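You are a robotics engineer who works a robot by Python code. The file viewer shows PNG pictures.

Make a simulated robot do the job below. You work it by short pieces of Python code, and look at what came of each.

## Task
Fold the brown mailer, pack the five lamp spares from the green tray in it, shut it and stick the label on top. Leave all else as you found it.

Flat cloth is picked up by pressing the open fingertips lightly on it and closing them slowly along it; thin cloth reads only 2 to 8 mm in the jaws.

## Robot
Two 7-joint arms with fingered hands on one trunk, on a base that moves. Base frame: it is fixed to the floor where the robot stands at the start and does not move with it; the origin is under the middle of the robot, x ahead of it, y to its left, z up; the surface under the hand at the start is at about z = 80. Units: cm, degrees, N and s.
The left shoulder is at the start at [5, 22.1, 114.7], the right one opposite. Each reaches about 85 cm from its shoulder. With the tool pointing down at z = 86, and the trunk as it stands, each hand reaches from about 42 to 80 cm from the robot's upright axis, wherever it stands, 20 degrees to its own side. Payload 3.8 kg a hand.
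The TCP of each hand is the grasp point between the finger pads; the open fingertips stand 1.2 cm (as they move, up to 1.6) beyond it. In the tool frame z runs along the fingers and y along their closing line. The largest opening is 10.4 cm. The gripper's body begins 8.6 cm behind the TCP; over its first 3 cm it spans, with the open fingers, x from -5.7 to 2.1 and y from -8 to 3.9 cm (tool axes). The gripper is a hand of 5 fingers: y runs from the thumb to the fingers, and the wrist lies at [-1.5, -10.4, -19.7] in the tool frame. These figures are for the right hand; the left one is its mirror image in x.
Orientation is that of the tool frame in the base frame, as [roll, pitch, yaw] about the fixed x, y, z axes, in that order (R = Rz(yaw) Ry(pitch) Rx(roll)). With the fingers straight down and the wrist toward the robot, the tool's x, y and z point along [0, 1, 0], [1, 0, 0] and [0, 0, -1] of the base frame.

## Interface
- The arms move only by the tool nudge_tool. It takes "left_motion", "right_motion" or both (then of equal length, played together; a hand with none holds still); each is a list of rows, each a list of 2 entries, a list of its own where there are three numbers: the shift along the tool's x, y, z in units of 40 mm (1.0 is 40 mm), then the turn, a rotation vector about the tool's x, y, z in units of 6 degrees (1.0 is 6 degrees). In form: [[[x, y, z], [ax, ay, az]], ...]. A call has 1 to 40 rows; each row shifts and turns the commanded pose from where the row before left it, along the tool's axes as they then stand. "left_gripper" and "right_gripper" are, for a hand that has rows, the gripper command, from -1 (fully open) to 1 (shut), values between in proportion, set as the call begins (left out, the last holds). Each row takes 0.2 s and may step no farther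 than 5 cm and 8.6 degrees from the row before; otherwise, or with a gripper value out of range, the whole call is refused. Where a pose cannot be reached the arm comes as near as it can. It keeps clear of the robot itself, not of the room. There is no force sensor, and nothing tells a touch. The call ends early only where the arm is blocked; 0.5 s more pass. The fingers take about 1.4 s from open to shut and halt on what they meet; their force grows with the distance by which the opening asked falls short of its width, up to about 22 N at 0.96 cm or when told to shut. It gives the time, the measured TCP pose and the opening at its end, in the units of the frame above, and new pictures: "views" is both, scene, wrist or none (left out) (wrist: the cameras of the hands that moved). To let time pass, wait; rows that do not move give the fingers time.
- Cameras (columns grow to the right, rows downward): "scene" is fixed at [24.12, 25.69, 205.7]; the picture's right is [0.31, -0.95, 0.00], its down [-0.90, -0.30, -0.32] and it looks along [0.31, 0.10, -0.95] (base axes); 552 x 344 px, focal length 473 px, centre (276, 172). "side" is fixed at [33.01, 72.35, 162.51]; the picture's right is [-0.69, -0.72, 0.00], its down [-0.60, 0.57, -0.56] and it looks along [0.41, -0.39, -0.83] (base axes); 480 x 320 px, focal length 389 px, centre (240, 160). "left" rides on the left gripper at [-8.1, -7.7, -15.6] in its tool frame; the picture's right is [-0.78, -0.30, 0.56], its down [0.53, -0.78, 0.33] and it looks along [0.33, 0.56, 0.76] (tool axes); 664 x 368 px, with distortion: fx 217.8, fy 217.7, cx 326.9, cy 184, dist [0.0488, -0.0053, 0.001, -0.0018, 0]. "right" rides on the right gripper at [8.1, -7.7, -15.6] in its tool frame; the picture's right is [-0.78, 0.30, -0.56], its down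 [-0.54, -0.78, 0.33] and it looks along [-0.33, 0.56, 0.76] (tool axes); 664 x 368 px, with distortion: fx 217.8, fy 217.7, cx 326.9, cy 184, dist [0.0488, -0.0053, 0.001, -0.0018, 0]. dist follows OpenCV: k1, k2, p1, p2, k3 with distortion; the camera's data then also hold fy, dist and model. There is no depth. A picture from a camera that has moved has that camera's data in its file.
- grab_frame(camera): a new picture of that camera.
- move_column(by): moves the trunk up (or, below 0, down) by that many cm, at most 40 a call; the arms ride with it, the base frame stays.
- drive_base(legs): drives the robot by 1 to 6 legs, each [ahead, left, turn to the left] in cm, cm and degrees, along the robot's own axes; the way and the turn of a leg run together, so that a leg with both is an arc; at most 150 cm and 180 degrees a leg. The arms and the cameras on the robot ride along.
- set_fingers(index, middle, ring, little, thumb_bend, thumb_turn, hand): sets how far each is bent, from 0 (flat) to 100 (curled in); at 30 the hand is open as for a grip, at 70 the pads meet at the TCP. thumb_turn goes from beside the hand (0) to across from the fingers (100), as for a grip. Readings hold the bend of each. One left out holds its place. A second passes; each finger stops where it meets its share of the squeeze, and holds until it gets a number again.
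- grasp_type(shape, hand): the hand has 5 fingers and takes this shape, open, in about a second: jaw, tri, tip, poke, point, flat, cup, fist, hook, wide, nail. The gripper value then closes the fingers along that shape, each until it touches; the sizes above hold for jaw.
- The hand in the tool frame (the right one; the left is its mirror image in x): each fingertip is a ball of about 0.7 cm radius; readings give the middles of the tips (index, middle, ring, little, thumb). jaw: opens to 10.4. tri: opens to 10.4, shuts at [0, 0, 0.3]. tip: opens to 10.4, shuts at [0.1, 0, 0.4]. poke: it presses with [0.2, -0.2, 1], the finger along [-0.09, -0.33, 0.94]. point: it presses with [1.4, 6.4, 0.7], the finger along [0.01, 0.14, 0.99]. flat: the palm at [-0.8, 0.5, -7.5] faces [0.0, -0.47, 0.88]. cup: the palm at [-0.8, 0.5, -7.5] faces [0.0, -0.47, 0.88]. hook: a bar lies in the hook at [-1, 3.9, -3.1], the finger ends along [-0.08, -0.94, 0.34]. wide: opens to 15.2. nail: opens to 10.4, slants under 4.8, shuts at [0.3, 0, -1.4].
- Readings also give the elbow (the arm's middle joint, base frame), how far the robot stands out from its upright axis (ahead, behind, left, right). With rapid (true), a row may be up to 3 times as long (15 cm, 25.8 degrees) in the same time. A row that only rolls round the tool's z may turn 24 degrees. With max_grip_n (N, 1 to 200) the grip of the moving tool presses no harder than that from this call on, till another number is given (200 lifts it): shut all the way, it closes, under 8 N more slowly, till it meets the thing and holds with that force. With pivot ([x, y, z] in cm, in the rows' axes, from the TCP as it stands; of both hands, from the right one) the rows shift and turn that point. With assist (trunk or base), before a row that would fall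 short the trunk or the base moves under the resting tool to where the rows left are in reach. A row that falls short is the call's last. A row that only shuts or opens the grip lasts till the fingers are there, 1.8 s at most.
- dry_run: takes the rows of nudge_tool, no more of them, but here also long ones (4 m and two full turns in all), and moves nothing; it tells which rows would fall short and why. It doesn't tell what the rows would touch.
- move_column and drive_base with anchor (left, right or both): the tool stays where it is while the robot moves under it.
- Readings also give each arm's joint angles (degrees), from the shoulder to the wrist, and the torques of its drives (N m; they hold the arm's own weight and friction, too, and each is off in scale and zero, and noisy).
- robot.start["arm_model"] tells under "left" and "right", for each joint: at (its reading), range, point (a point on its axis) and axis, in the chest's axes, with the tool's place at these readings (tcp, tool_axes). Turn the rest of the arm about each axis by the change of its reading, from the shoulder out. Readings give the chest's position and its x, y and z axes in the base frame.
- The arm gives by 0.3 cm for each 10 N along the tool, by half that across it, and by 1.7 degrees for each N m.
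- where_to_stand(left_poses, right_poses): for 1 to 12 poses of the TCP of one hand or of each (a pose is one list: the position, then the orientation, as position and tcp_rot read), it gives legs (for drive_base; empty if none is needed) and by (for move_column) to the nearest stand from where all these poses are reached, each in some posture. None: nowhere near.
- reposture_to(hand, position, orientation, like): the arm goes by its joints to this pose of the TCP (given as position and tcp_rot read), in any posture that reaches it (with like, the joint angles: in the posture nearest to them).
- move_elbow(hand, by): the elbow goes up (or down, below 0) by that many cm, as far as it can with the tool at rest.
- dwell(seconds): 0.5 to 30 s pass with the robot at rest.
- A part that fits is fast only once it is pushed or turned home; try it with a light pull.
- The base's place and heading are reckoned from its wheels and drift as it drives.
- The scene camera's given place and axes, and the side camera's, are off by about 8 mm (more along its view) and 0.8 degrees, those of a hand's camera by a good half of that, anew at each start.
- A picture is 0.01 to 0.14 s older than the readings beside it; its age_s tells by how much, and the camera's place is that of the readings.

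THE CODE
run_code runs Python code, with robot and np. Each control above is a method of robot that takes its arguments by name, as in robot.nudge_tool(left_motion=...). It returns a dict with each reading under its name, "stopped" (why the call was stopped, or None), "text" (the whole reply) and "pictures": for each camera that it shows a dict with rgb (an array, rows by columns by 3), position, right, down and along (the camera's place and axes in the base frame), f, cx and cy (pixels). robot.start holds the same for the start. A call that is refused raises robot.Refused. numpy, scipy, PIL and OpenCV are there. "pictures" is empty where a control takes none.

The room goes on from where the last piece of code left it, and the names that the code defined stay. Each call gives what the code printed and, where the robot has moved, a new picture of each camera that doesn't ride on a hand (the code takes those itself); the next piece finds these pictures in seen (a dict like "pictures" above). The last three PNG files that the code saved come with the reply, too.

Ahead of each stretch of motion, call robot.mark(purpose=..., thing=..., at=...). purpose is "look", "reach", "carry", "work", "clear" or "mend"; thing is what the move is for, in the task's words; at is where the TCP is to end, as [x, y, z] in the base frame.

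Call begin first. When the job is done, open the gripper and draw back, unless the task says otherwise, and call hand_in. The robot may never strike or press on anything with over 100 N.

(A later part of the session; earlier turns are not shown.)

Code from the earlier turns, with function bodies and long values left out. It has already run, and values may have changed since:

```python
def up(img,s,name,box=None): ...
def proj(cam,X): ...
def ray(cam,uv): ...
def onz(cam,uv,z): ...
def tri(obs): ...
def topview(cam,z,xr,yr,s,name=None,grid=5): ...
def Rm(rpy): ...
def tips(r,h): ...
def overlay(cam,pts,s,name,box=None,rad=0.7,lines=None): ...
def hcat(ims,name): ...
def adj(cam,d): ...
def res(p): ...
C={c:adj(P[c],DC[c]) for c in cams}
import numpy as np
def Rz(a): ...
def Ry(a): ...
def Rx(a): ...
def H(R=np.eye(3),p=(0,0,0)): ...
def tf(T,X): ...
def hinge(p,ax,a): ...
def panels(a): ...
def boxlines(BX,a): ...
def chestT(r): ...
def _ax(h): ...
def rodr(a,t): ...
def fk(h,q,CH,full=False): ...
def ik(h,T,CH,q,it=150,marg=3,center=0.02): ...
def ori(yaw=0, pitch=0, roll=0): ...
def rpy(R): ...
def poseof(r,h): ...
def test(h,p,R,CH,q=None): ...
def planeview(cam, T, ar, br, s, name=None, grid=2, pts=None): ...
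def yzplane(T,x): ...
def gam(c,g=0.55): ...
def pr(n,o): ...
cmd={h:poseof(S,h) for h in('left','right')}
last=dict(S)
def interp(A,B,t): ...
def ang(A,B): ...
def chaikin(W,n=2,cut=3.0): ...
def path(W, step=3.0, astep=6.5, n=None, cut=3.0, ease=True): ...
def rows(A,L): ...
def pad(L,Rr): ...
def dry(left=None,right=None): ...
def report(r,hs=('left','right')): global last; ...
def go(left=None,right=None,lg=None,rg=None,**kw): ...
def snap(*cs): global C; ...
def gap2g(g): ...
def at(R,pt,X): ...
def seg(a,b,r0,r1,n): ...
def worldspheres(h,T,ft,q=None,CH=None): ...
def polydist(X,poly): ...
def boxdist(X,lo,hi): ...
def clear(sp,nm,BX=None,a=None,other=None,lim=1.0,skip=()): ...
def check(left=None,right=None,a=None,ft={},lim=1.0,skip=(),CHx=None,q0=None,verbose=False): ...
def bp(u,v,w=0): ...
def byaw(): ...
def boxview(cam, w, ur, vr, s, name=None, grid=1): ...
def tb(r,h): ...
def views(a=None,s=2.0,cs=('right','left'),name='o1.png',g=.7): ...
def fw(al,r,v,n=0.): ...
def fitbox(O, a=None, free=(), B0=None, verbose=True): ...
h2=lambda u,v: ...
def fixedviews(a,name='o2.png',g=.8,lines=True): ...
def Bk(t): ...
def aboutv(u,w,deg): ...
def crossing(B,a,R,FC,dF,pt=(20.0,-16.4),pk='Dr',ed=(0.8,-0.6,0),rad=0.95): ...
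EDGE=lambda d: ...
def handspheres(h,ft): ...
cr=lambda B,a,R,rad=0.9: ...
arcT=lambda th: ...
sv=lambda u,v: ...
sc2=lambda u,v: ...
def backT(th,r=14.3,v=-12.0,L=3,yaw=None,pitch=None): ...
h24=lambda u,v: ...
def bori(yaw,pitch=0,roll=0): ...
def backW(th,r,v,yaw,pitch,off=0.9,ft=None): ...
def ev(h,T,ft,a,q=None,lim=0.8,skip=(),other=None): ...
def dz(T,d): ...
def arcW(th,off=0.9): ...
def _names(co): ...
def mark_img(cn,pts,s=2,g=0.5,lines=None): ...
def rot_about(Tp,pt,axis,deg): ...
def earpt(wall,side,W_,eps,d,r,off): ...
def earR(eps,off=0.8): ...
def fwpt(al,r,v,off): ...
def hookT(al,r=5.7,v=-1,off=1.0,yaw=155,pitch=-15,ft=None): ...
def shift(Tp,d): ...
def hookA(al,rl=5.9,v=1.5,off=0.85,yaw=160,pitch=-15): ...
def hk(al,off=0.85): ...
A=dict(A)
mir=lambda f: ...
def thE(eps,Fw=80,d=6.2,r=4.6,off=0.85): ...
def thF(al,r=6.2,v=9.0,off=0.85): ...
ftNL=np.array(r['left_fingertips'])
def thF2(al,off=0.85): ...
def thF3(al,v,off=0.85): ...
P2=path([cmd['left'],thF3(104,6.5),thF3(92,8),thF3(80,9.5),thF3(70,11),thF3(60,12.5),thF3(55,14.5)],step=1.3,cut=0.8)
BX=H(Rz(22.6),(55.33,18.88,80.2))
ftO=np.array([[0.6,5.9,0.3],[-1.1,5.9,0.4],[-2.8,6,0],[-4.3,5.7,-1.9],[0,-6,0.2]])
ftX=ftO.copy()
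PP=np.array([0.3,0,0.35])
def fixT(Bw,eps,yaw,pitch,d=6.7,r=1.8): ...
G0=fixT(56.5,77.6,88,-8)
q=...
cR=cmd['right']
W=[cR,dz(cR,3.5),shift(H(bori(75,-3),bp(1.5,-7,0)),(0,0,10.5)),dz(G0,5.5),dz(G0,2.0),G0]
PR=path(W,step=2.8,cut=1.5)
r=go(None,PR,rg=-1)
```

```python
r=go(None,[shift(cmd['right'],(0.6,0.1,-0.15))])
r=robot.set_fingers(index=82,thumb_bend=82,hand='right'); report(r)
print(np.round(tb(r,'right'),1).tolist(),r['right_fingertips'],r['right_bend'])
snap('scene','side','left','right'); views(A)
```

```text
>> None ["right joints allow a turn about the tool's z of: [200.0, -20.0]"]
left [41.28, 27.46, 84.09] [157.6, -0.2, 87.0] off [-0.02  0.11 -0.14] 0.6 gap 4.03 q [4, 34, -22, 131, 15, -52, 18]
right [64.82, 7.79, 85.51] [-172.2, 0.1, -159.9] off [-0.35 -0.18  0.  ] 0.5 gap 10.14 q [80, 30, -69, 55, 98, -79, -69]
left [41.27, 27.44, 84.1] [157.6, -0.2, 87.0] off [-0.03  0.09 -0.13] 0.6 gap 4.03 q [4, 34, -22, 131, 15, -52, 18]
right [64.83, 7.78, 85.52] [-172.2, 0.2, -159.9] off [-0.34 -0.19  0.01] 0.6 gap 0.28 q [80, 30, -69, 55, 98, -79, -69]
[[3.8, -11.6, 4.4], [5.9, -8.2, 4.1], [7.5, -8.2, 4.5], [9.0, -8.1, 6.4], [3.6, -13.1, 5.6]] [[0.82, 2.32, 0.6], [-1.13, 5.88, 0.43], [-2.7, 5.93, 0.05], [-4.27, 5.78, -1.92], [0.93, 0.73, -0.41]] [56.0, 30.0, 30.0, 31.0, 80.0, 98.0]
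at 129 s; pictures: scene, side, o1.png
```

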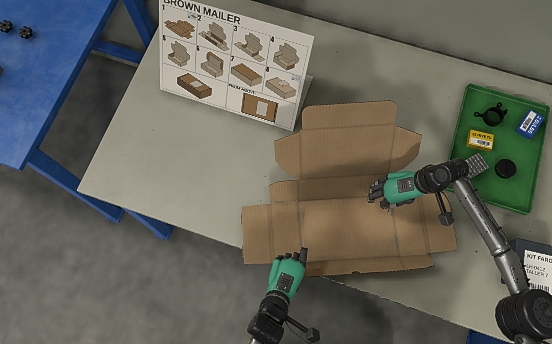

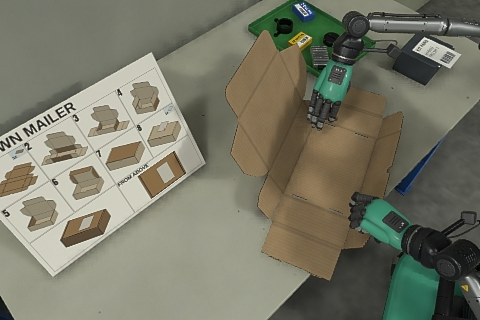

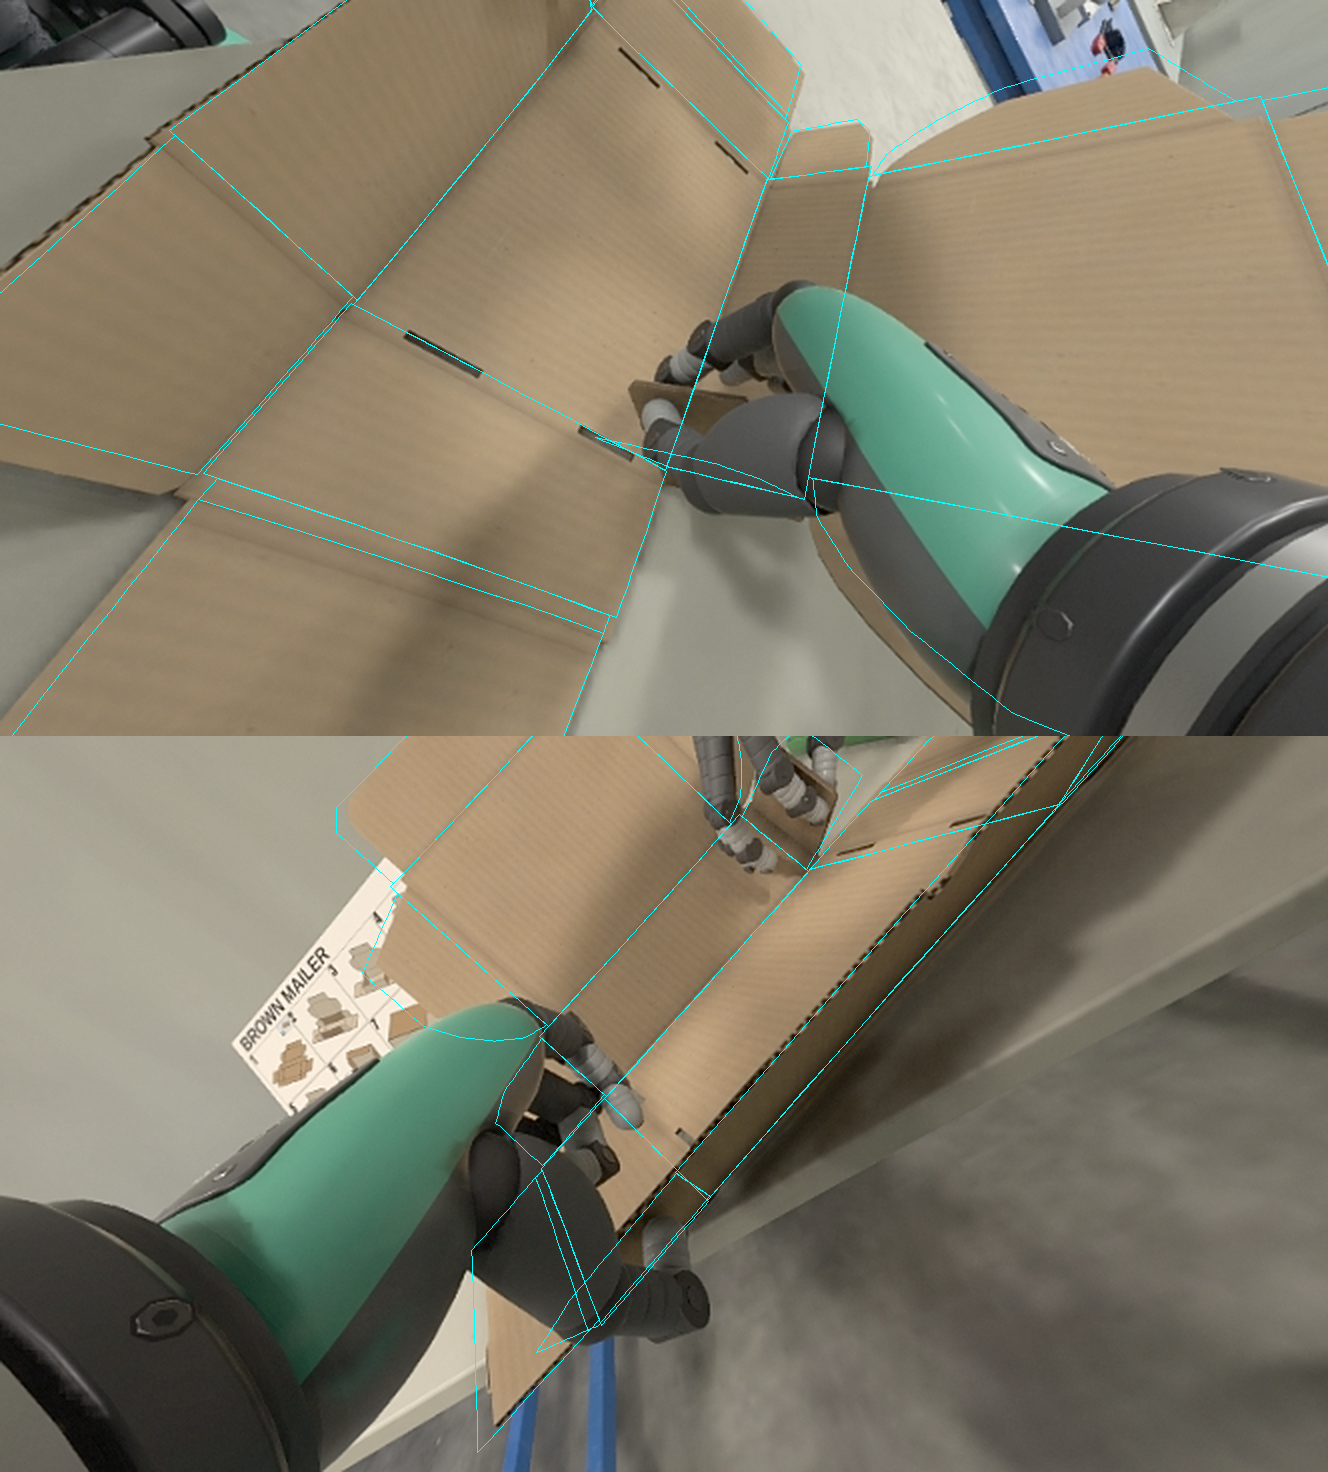

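```python
r=robot.set_fingers(thumb_bend=72,hand='right'); report(r)
print(np.round(tb(r,'right'),1).tolist(),r['right_fingertips'],r['right_bend'])
snap('scene','side','left','right'); views(A); fixedviews(A)
```

```text
left [41.27, 27.43, 84.1] [157.6, -0.2, 87.0] off [-0.03  0.08 -0.13] 0.6 gap 4.03 q [4, 34, -22, 131, 15, -52, 18]
right [64.83, 7.76, 85.52] [-172.1, 0.3, -159.9] off [-0.34 -0.21  0.01] 0.6 gap 1.71 q [80, 30, -69, 55, 98, -79, -69]
[[3.9, -11.5, 4.4], [5.9, -8.2, 4.1], [7.4, -8.2, 4.5], [9.0, -8.1, 6.4], [4.3, -14.6, 5.1]] [[0.72, 2.45, 0.59], [-1.13, 5.88, 0.43], [-2.7, 5.93, 0.05], [-4.27, 5.78, -1.92], [0.19, -0.67, 0.3]] [55.0, 30.0, 30.0, 31.0, 73.0, 100.0]
at 130 s; pictures: scene, side, o1.png, o2.png
```

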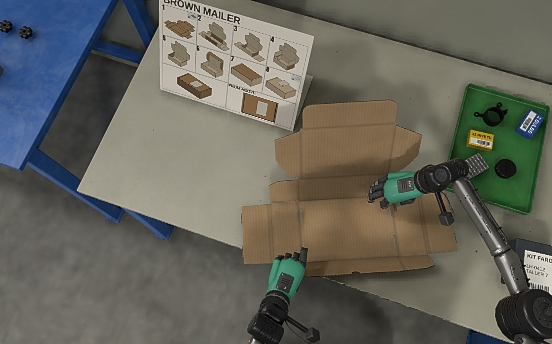

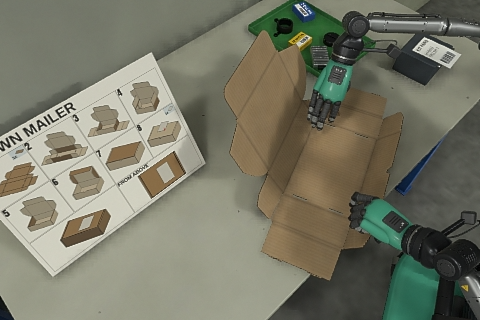

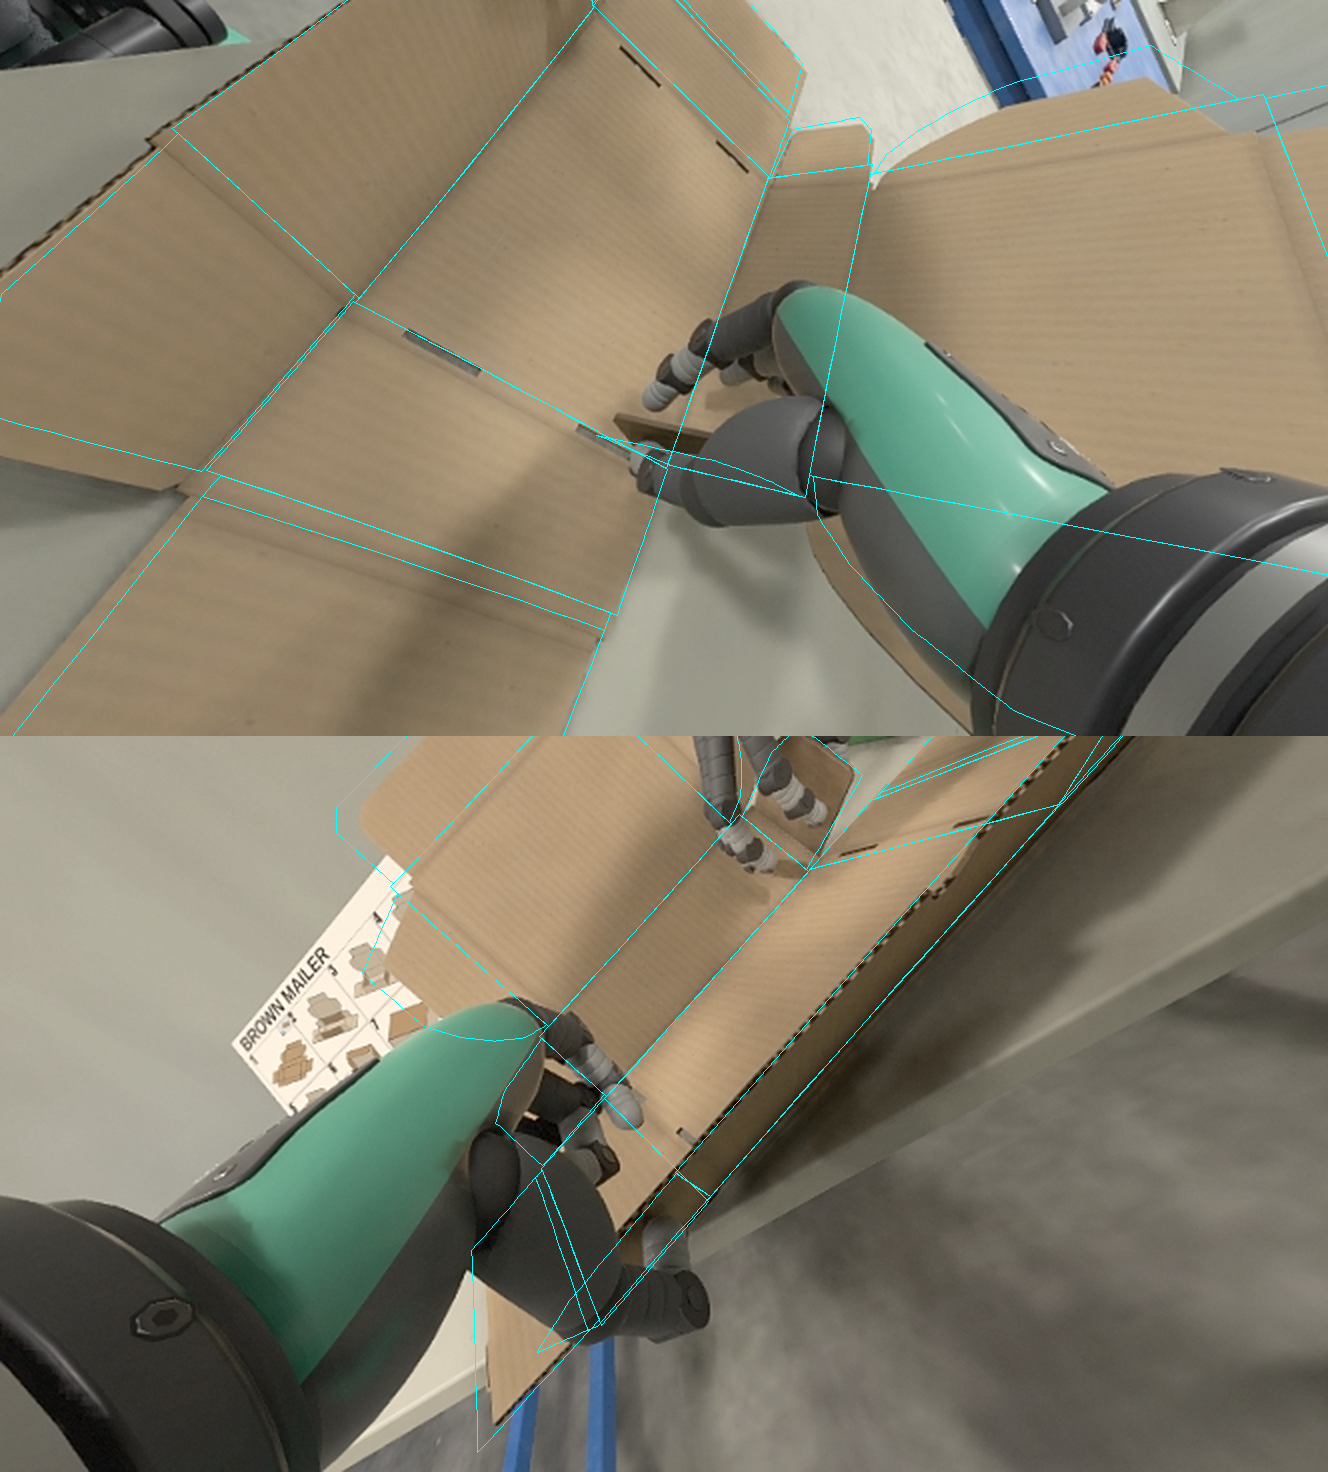

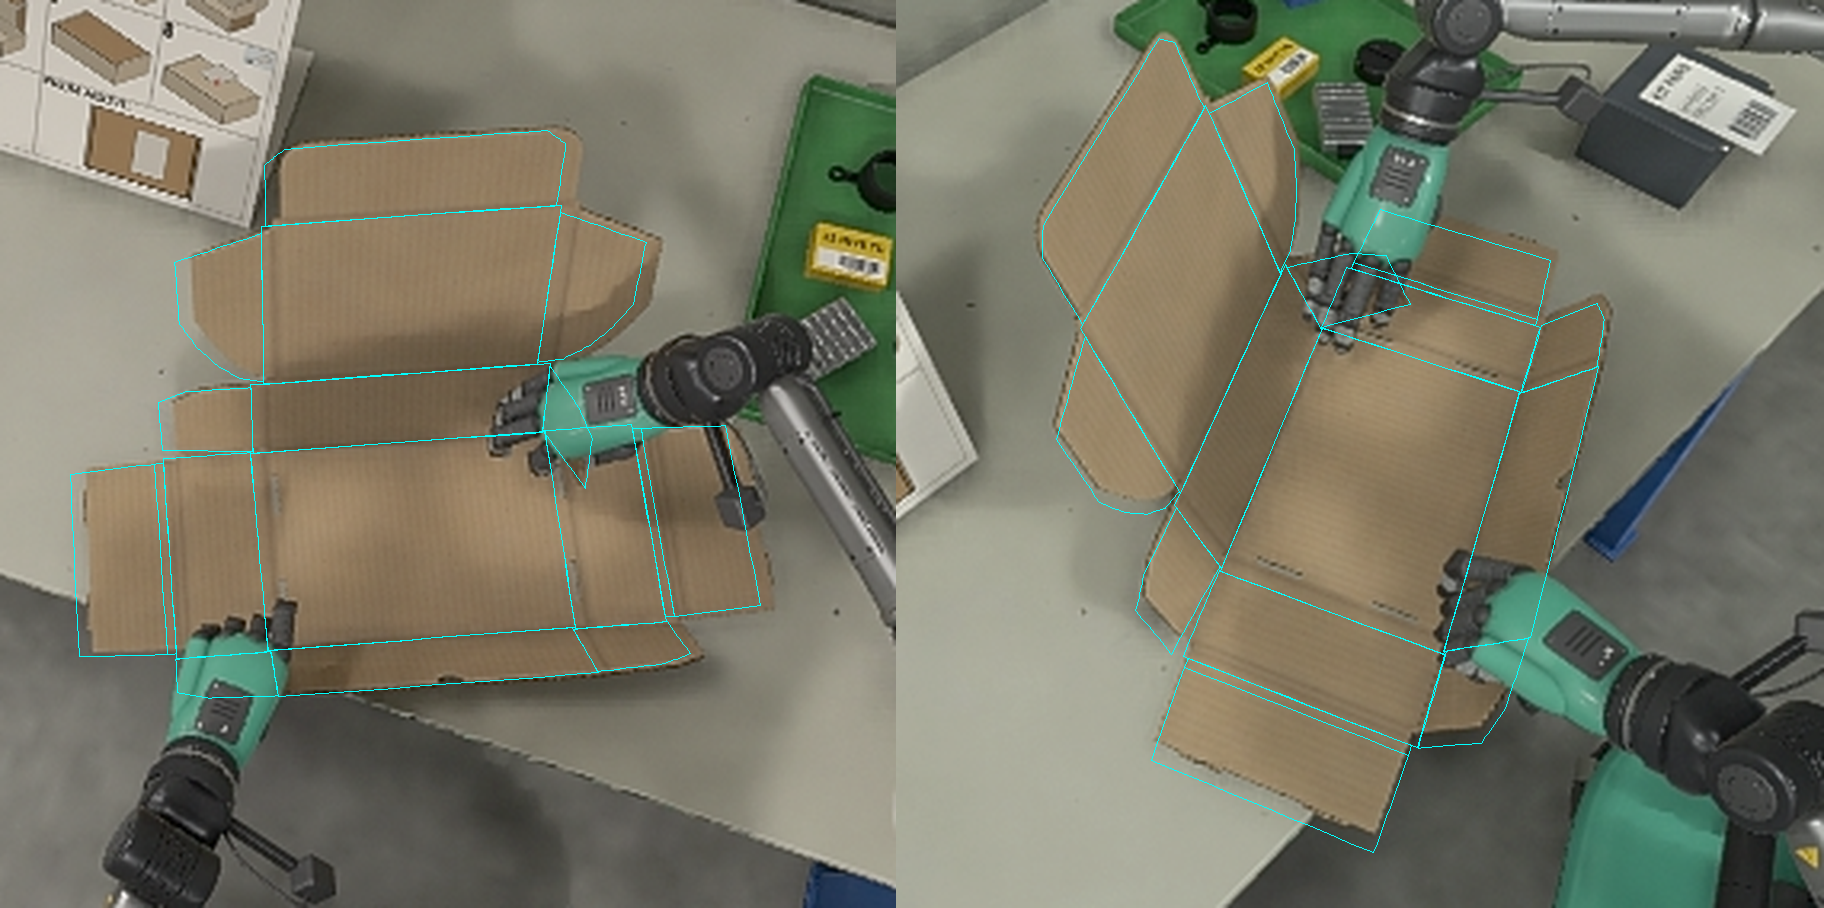

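```python
O=[('right',h2(404,332),'base',-6.2,-12.2),('right',h2(481,373),'base',-2.7,-12.2),('right',h2(578,427),'base',2.7,-12.2),
('right',h2(621,47),'base',-6.2,12.2),('right',h2(660,85),'base',-2.7,12.2),('right',h2(717,142),'base',2.7,12.2),('right',h2(748,172),'base',6.2,12.2),
('right',h2(601,641),'Ir',8.15,-21.08),('right',h2(187,505),'Ir',-8.15,-21.08),('right',h2(147,141),'F',-15.85,-12.55),('right',h2(615,419),'Br',8.7,-20.4),
('left',h2(497,1426-736),'Il',-7.8,28.38),('left',h2(853,770-736),'Br',14.05,-20.4),('scene',sc2(774,608),'Ir',-7.8,-28.38),('scene',sc2(92,653),'Il',-7.8,28.38),('scene',sc2(192,261),'Dl',29.6,18.15),('side',sv(1376,833),'Il',-7.8,28.38)]
BX,a=fitbox(O,dict(A),free=('B','F','Br'))
A.update({k:float(round(a[k],1)) for k in ('B','F','Br')}); print(A)
print(np.round(tb(last,'right'),1).tolist())
r=robot.set_fingers(index=82,hand='right'); report(r)
print(np.round(tb(r,'right'),1).tolist(),r['right_fingertips'],r['right_bend'])
snap('scene','side','left','right'); views(A)
```

```text
fit [55.83 18.18 21.76 64.06 50.84 90.57] ('B', 'F', 'Br') res cm [ 0.19  0.1   0.07  0.07  0.06  0.03 -0.08  0.08  0.    0.19 -0.1  -0.03
  0.02  0.08 -0.29  0.57 -0.27  0.41 -0.01  0.03 -1.34 -0.38 -0.46  0.03
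 -3.02 -2.39 -0.32 -0.05 -0.38 -0.35 -0.1   1.45 -0.51  0.36]
{'B': 64.1, 'L': 5.4, 'Dr': 13.4, 'Dl': -0.8, 'Bl': -7, 'Br': 90.6, 'F': 50.8}
[[3.8, -10.6, 4.4], [5.8, -7.3, 4.1], [7.4, -7.2, 4.5], [8.9, -7.2, 6.4], [4.3, -13.7, 5.1]]
left [41.27, 27.44, 84.1] [157.6, -0.2, 87.0] off [-0.03  0.09 -0.13] 0.6 gap 4.03 q [4, 34, -22, 131, 15, -52, 18]
right [64.83, 7.77, 85.5] [-172.1, 0.3, -159.9] off [-0.34 -0.2  -0.01] 0.6 gap 0.0 q [80, 30, -69, 55, 98, -79, -69]
[[3.8, -12.8, 5.4], [5.8, -7.3, 4.1], [7.4, -7.2, 4.4], [8.9, -7.1, 6.4], [4.4, -14.1, 5.2]] [[0.68, 0.17, -0.13], [-1.13, 5.88, 0.43], [-2.7, 5.93, 0.05], [-4.27, 5.78, -1.92], [0.11, -1.04, 0.29]] [73.0, 30.0, 30.0, 31.0, 69.0, 100.0]
at 131 s; pictures: scene, side, o1.png
```

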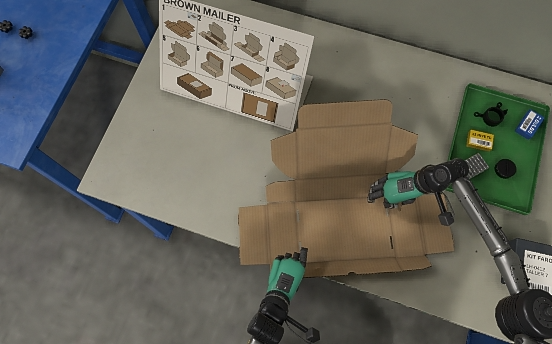

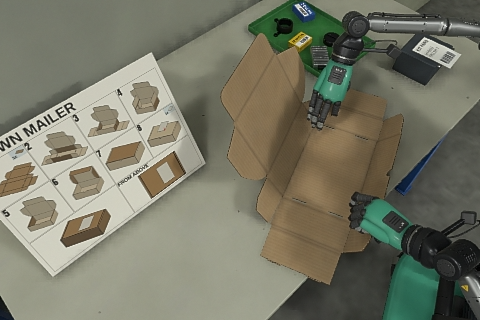

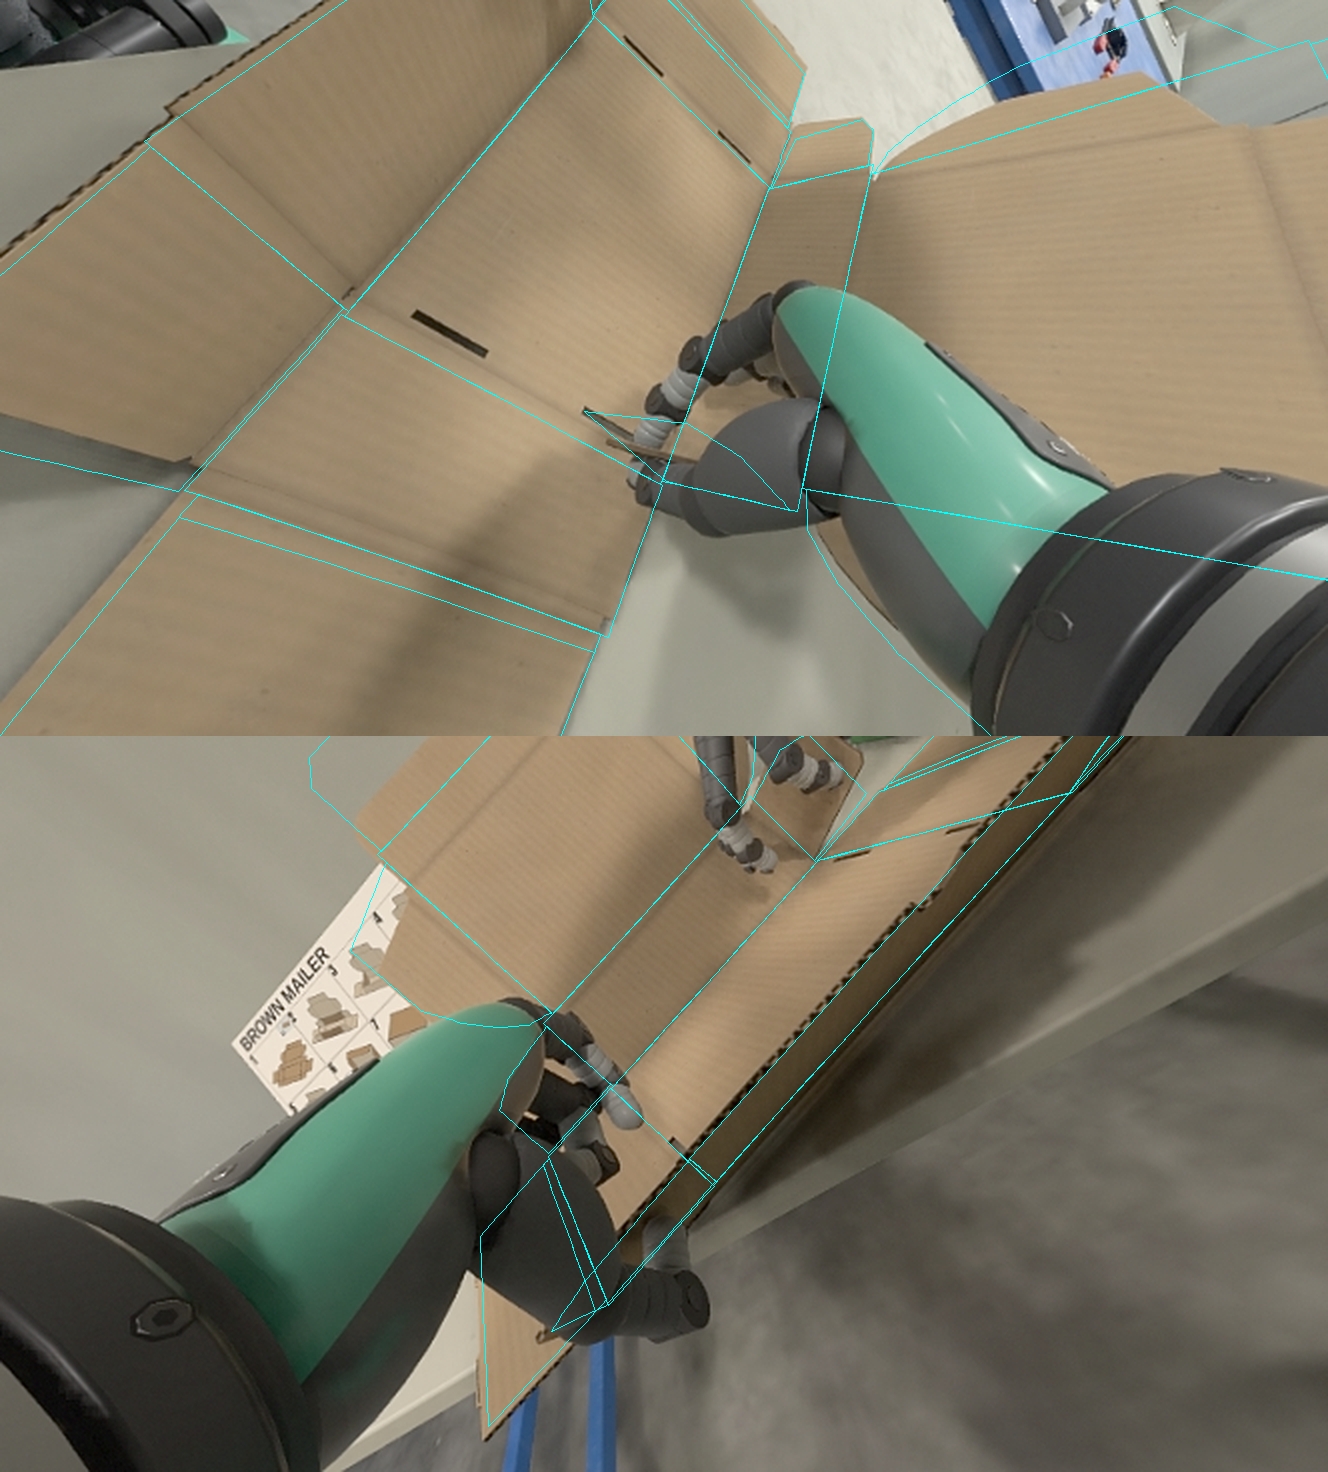

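```python
from scipy.optimize import least_squares as lsq
def fit6(O,a,free=(),tilt=True,B0=None,w0=None):
    B0=BX if B0 is None else B0; y0=np.degrees(np.arctan2(B0[1,0],B0[0,0]))
    def mk(x):
        aa=dict(a); aa.update({k:x[6+i] for i,k in enumerate(free)})
        t=x[3:6] if tilt else np.zeros(3)
        return H(Rz(x[2])@Ry(t[1])@Rx(t[0]),(x[0],x[1],80.2+t[2])),aa
    def f(x):
        B_,aa=mk(x); Pn=panels(aa); o=[]
        for cn,px_,pn,u_,v_ in O:
            X=tf(B_@Pn[pn][0],np.array([[u_,v_,0.]]))[0]; c=C[cn]
            d=np.linalg.norm(X-np.array(c['position'])); ff=c.get('f',218)
            e=(np.array(proj(c,X)).reshape(-1)[:2]-np.array(px_))*d/ff
            o+=list(e*(1.0 if cn in('left','right') else 0.6))
        return np.r_[o,0.01*x[3:6]]
    s=lsq(f,[B0[0,3],B0[1,3],y0,0,0,0]+[a.get(k,0) for k in free],loss='soft_l1',f_scale=0.2)
    print('fit',np.round(s.x,2),free); print(' res',np.round(s.fun[:-3].reshape(-1,2),1).tolist())
    return mk(s.x)
fixedviews(A,lines=False)
```

```text
at 131 s; pictures: o2.png
```

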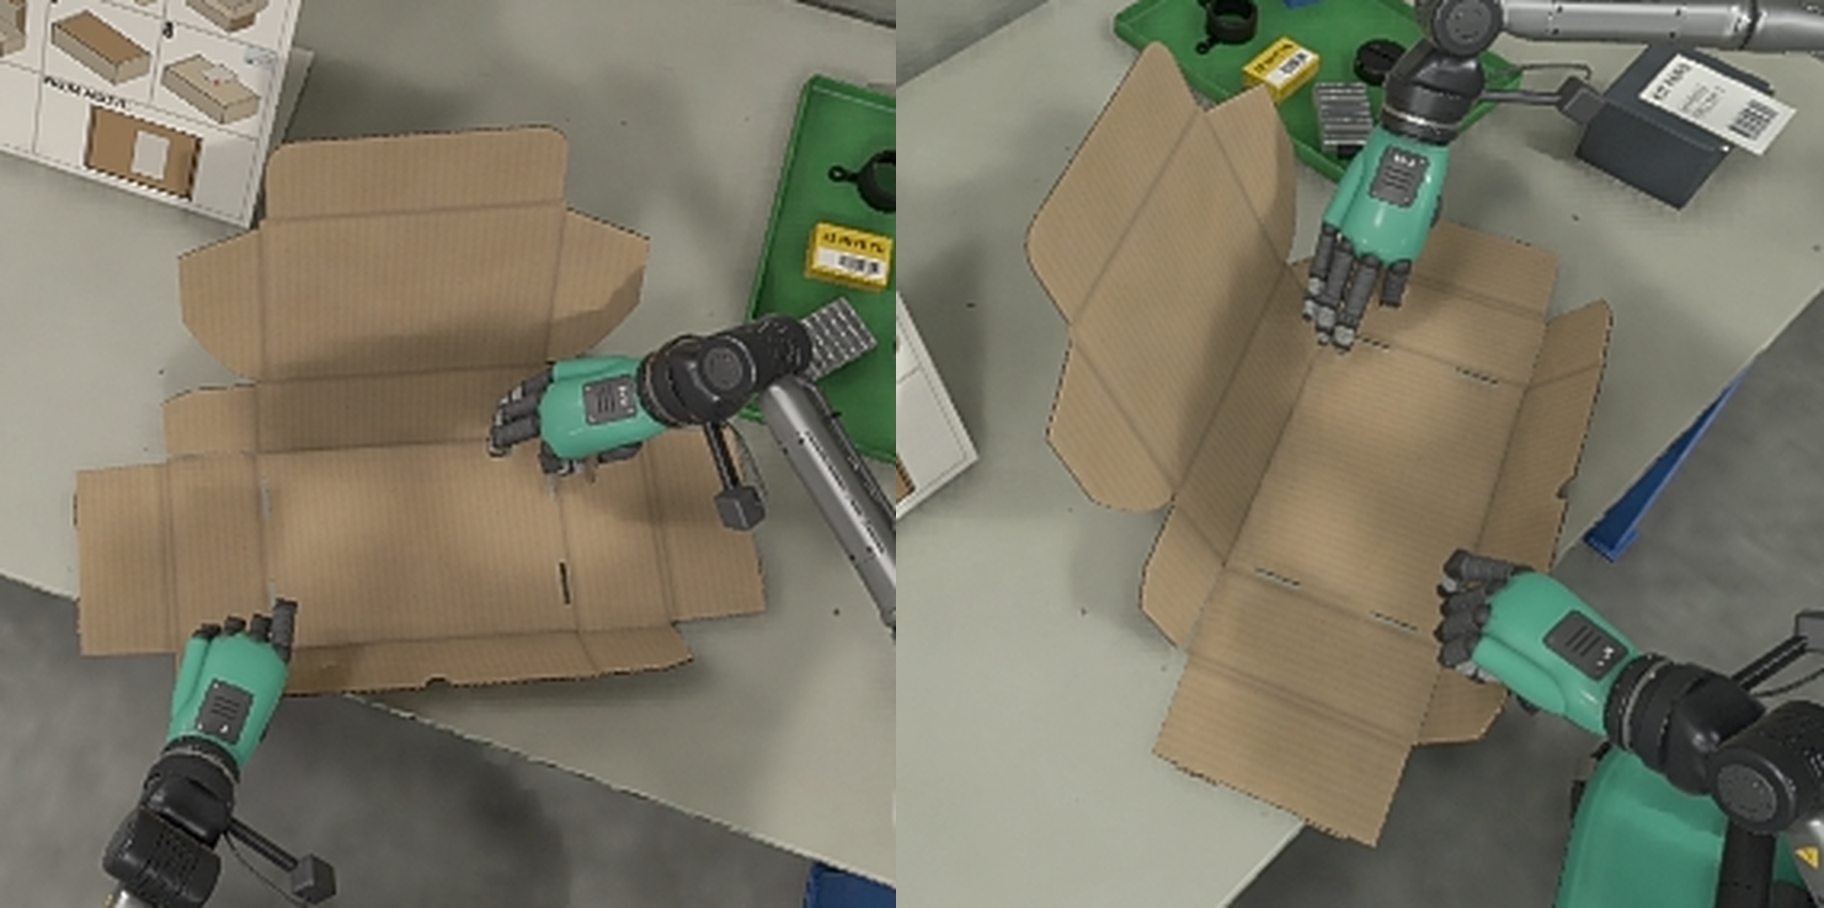

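```python
O=[('right',h2(414,314),'base',-6.2,-12.2),('right',h2(487,354),'base',-2.7,-12.2),('right',h2(583,409),'base',2.7,-12.2),
('right',h2(625,37),'base',-6.2,12.2),('right',h2(662,75),'base',-2.7,12.2),('right',h2(719,132),'base',2.7,12.2),('right',h2(750,162),'base',6.2,12.2),
('right',h2(598,632),'Ir',8.15,-21.08),('right',h2(166,107),'F',-15.85,-12.55),
('left',h2(486,1440-736),'Il',-7.8,28.38),('scene',sc2(765,611),'Ir',-7.8,-28.38),('scene',sc2(82,655),'Il',-7.8,28.38),('scene',sc2(77,472),'Il',7.8,28.38),('scene',sc2(178,256),'Dl',29.6,18.15),('side',sv(1376,846),'Il',-7.8,28.38),
('side',sv(1047,438),'Dl',29.6,18.15),('side',sv(1266,86),'Dr',29.6,-18.15),('scene',sc2(649,239),'Dr',29.6,-18.15),('scene',sc2(163,405),'Bl',14.05,20.4),('side',sv(1143,603),'Bl',14.05,20.4)]
B6,a=fit6(O,dict(A,B=55,Br=80),free=('B','F','L'))
pin=tf(poseof(last,'right'),np.array([[0.4,-0.43,0.08]]))[0]
pb=tf(np.linalg.inv(B6),pin[None])[0]; t=np.radians(a['B']); rel=pb-np.array([8.45,-12.55,0])
rr=rel@[np.cos(t),0,np.sin(t)]; nn=rel@[-np.sin(t),0,np.cos(t)]; print('pinch',pb,'r',rr,'n',nn,'out',-rel[1],'d',np.hypot(nn,rel[1]),'eps',np.degrees(np.arctan2(nn,-rel[1])))
```

```text
fit [ 55.31  18.77  21.66  -0.47   0.52   0.31  66.4   54.84 -11.76] ('B', 'F', 'L')
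 res [[-0.1, 0.0], [-0.0, 0.1], [-0.0, 0.1], [-0.2, -0.1], [0.0, 0.1], [-0.2, -0.0], [-0.1, 0.2], [0.1, 0.2], [0.0, -0.0], [-0.7, 0.2], [-0.0, -0.0], [-0.2, -0.2], [-0.2, -0.1], [-0.0, -0.0], [-0.3, 0.2], [0.0, -0.1], [-0.0, -0.4], [0.0, -0.0], [-0.1, 0.0], [0.0, 0.1]]
pinch [  4.32943459 -14.20393796   4.89097169] r 2.832720989929091 n 5.733790645441356 out 1.6539379565352608 d 5.967567840403563 eps 73.90955370741693
at 131 s; pictures: none, as the robot has not moved
```

```python
BX=H(Rz(21.7),(55.35,18.72,80.2)); A.update(B=54.5,L=5,F=54,Bl=-3,Br=75)
PP=np.array([0.4,-0.43,0.08])
cmd['right'][:3,3]=poseof(last,'right')[:3,3]
def fixT(Bw,eps,yaw=88.3,pitch=-8,d=6.4,r=1.59): return at(bori(yaw,pitch),PP,bp(*earpt('B','r',Bw,eps,d,r,0)))
print(np.round(fixT(54.5,75)[:3,3],2),np.round(cmd['right'][:3,3],2))
W=[cmd['right'],fixT(57,76),fixT(65,79),fixT(74,82),fixT(85,85),dz(fixT(86,85),-0.85)]
PR=path(W,step=0.8,cut=0.3); print(len(PR))
robot.mark(purpose='work',thing='brown mailer: back wall held upright',at=np.round(PR[-1][:3,3],1).tolist())
r=go(None,PR)
print(np.round(tb(r,'right'),1).tolist(),r['right_fingertips'],r['right_bend'])
A.update(B=86,Br=85)
snap('scene','side','left','right'); views(A); fixedviews(A)
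```

```text
[64.86  7.67 85.1 ] [64.83  7.77 85.5 ]
9
>> None ["right joints allow a turn about the tool's z of: [200.0, -30.0]"]
left [41.26, 27.34, 84.16] [157.5, -0.2, 86.9] off [-0.04 -0.01 -0.07] 0.5 gap 4.03 q [4, 34, -22, 131, 15, -52, 18]
right [62.84, 8.19, 82.09] [-173.2, 0.8, -160.3] off [0.37 0.29 0.69] 1.5 gap 0.0 q [76, 33, -72, 62, 99, -73, -67]
[[2.6, -12.6, 2.1], [4.3, -6.9, 0.9], [6.0, -6.8, 1.2], [7.5, -6.7, 3.2], [3.0, -13.8, 1.6]] [[0.5, -0.08, -0.22], [-0.98, 5.78, 0.33], [-2.7, 5.93, 0.05], [-4.27, 5.78, -1.92], [0.01, -1.26, 0.43]] [74.0, 31.0, 30.0, 31.0, 68.0, 100.0]
at 134 s; pictures: scene, side, o1.png, o2.png
```

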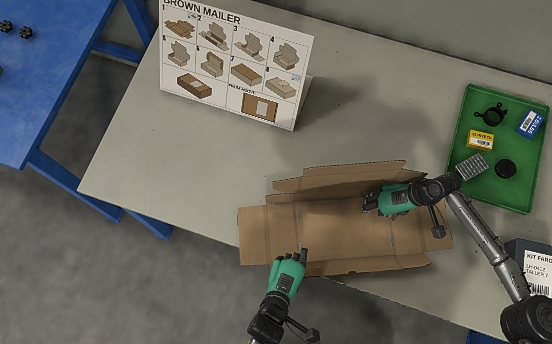

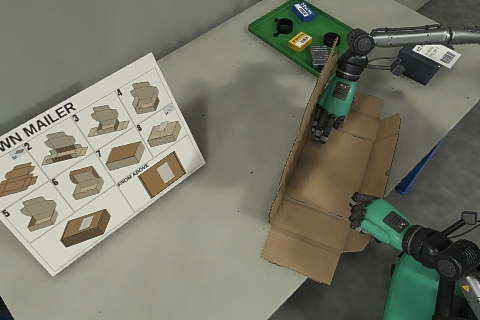

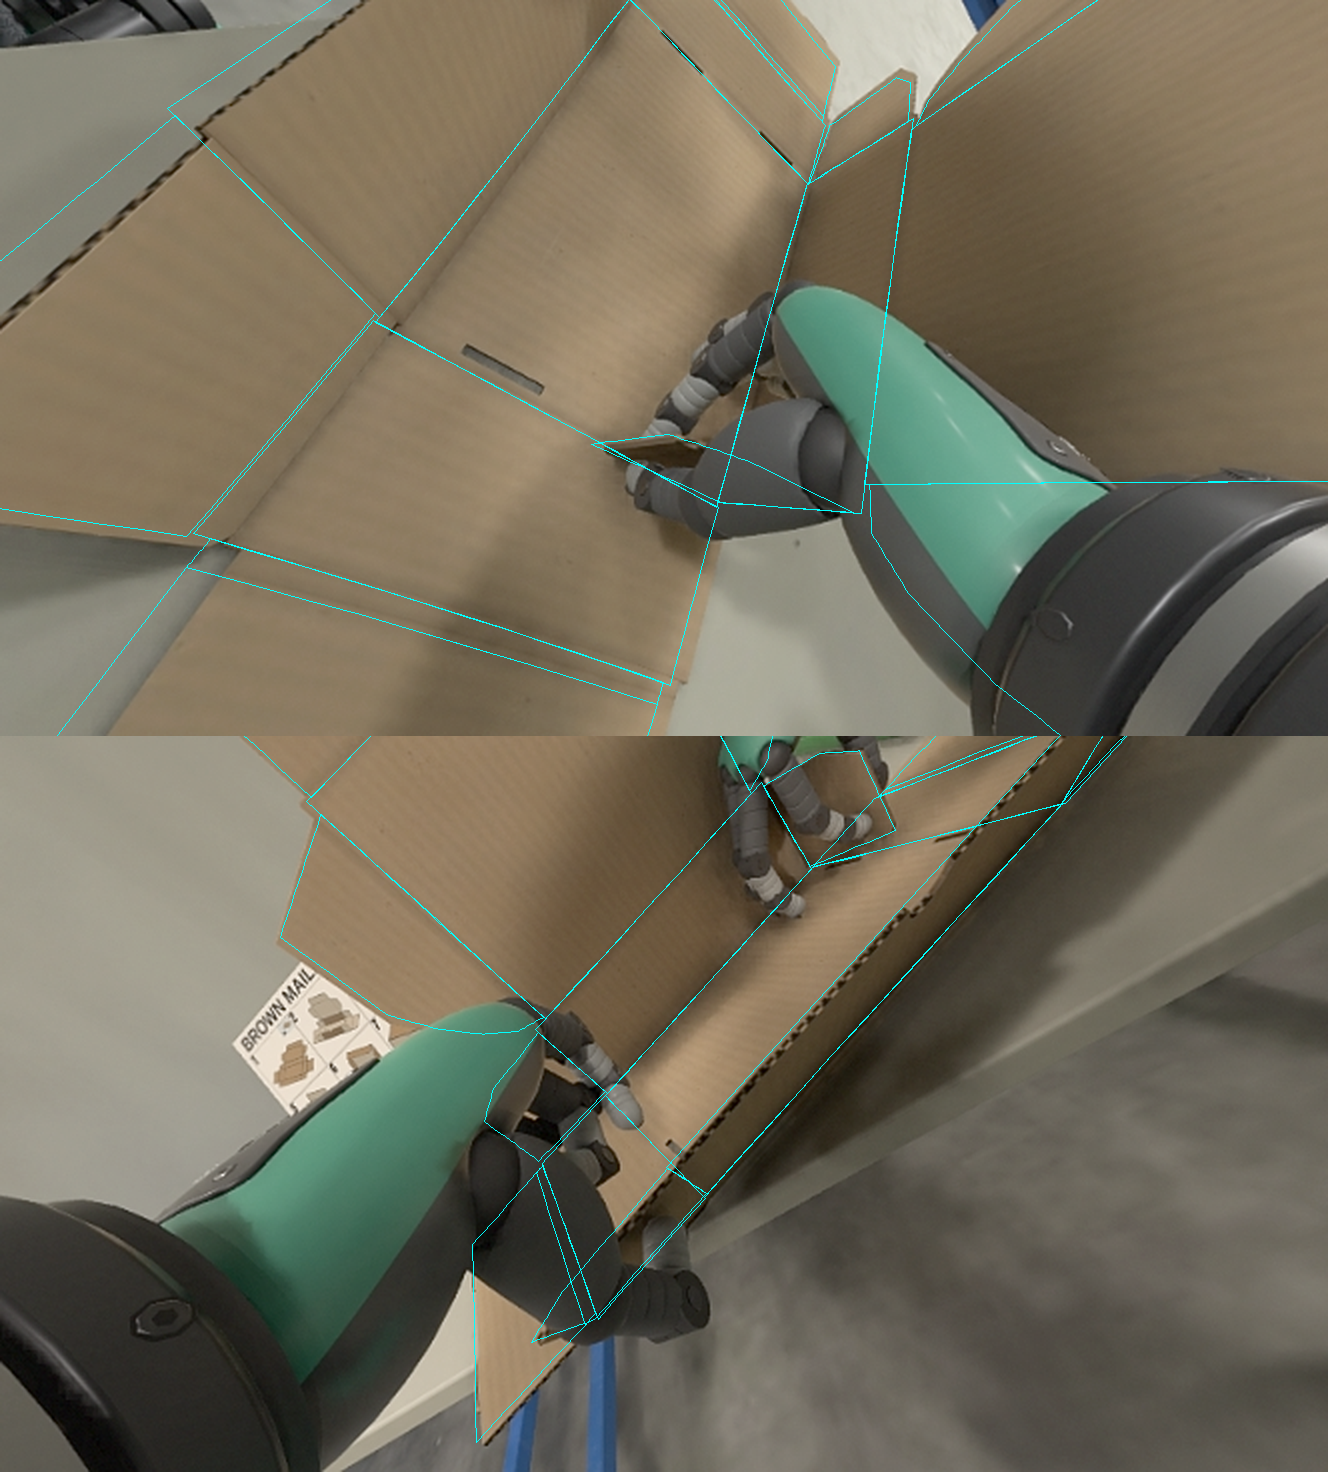

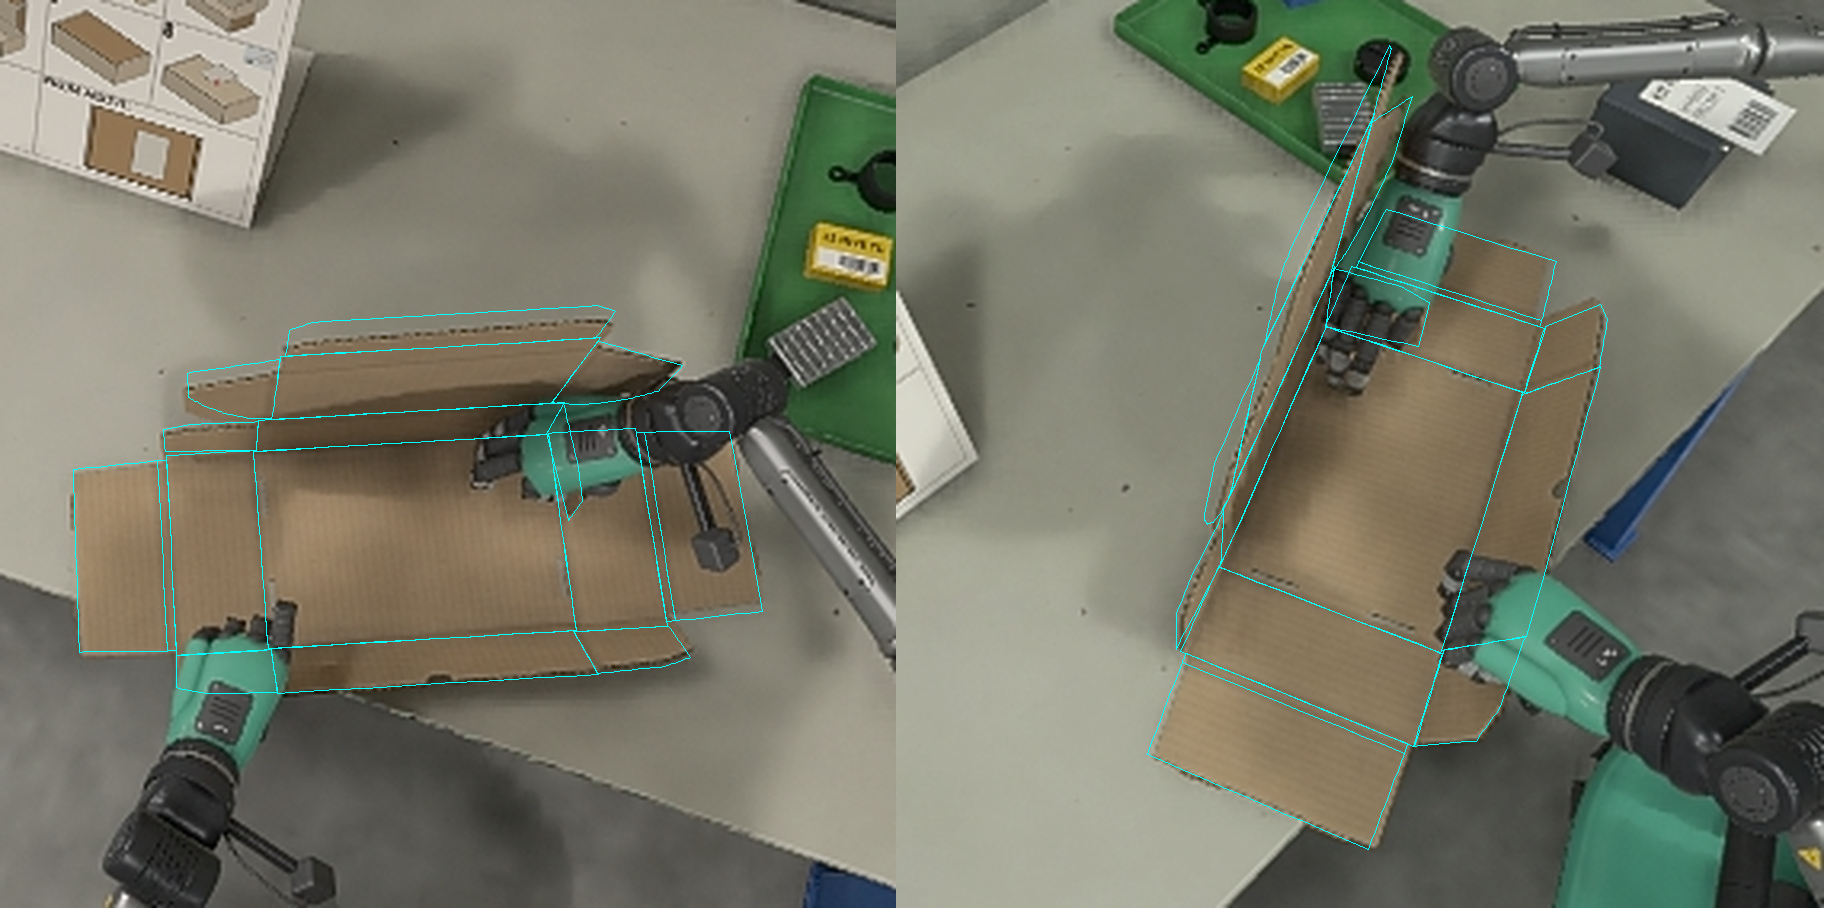

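```python
O=[('right',h2(464,349),'base',-6.2,-12.2),('right',h2(542,389),'base',-2.7,-12.2),('right',h2(661,30),'base',-6.2,12.2),('right',h2(703,73),'base',-2.7,12.2),('right',h2(760,132),'base',2.7,12.2),('right',h2(793,166),'base',6.2,12.2),
('right',h2(681,701),'Ir',8.15,-21.08),('right',h2(196,131),'F',-15.85,-12.55),('right',h2(901,69),'Bl',14.05,20.4),
('left',h2(486,1445-736),'Il',-7.8,28.38),('left',h2(277,938-736),'Dl',29.6,18.15),('scene',sc2(759,606),'Ir',-7.8,-28.38),('scene',sc2(80,655),'Il',-7.8,28.38),('scene',sc2(74,471),'Il',7.8,28.38),('scene',sc2(185,388),'Dl',29.6,18.15),('side',sv(1377,848),'Il',-7.8,28.38),('right',h2(917,122),'B',16,12.55)]
B6,a=fit6(O,dict(A,B=87),free=('B','F','L','Bl'),tilt=False)
BX=B6; A.update({k:float(round(a[k],1)) for k in ('B','F','L','Bl')}); print(A)
def thF4(al,v,off=0.7): return at(bori(np.interp(al,[0,110],[-30,-22]),np.interp(al,[40,110,150],[25,14,12])),ftNL[4],bp(*fwpt(al,6.1,v,off)))
W=[cmd['left'],thF4(52,10,0.9),thF4(62,5.5),thF4(80,3.8),thF4(100,3.5),thF4(120,3.5),thF4(136,3.5),thF4(150,3.5)]
P1=path(W,step=1.7,cut=1.0); print(len(P1))
oth=worldspheres('right',poseof(last,'right'),np.array(last['right_fingertips']),np.array(last['right_joint angles']),chestT(last))
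q=np.array(last['left_joint angles'])
for al in (62,100,136,150,165): q=ev('left',thF4(al,3.5),ftNL,dict(A,F=al),q,lim=2.5,other=oth)
print(clear(oth[0],oth[1],BX,dict(A,F=150),lim=2.0,skip=('table','base','Br','B','L','Dr','Or')))
```

```text
fit [55.67 19.05 22.78 -0.   -0.    0.   83.28 52.2  13.09  2.28] ('B', 'F', 'L', 'Bl')
 res [[-0.0, 0.1], [-0.0, 0.1], [-0.2, 0.4], [-0.3, 0.3], [-0.4, 0.2], [-0.4, 0.1], [-0.3, -0.1], [0.0, -0.0], [-0.6, 0.1], [-0.7, 0.0], [-0.4, 0.4], [0.0, -0.3], [-0.1, -0.1], [-0.2, 0.0], [-0.1, -0.1], [-0.3, 0.1], [0.1, -0.0]]
{'B': 83.3, 'L': 13.1, 'Dr': 13.4, 'Dl': -0.8, 'Bl': 2.3, 'Br': 85, 'F': 52.2}
14
  e0.0 [15, 16, -37, 123, -1, -62, 21] F/thumb_tip -0.1; F/thumb 0.5; F/little 1.8; F/middle_tip 1.9; F/ring 2.0; F/middle 2.1
  e0.0 [25, 11, -36, 114, 3, -71, 20] F/thumb_tip -0.1; F/thumb 0.8; F/ring 1.4; F/little 1.5; F/middle 1.8; F/middle_tip 1.8; F/ring_tip 2.5
  e0.0 [30, 9, -35, 105, 6, -70, 19] F/thumb_tip -0.1; F/thumb 0.9; F/ring 1.4; F/little 1.9; F/middle 2.1; F/middle_tip 2.4
  e0.0 [31, 9, -35, 101, 6, -68, 19] F/thumb_tip -0.1; F/thumb 0.8; F/ring 1.6; F/little 2.2; F/middle 2.4
  e0.0 [32, 9, -35, 98, 7, -65, 19] F/thumb_tip -0.1; F/thumb 0.6; base/thumb_tip 1.5; table/thumb_tip 1.6; base/thumb 1.9; F/ring 2.0; table/thumb 2.0; base/index_tip 2.5
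{}
at 134 s; pictures: none, as the robot has not moved
```

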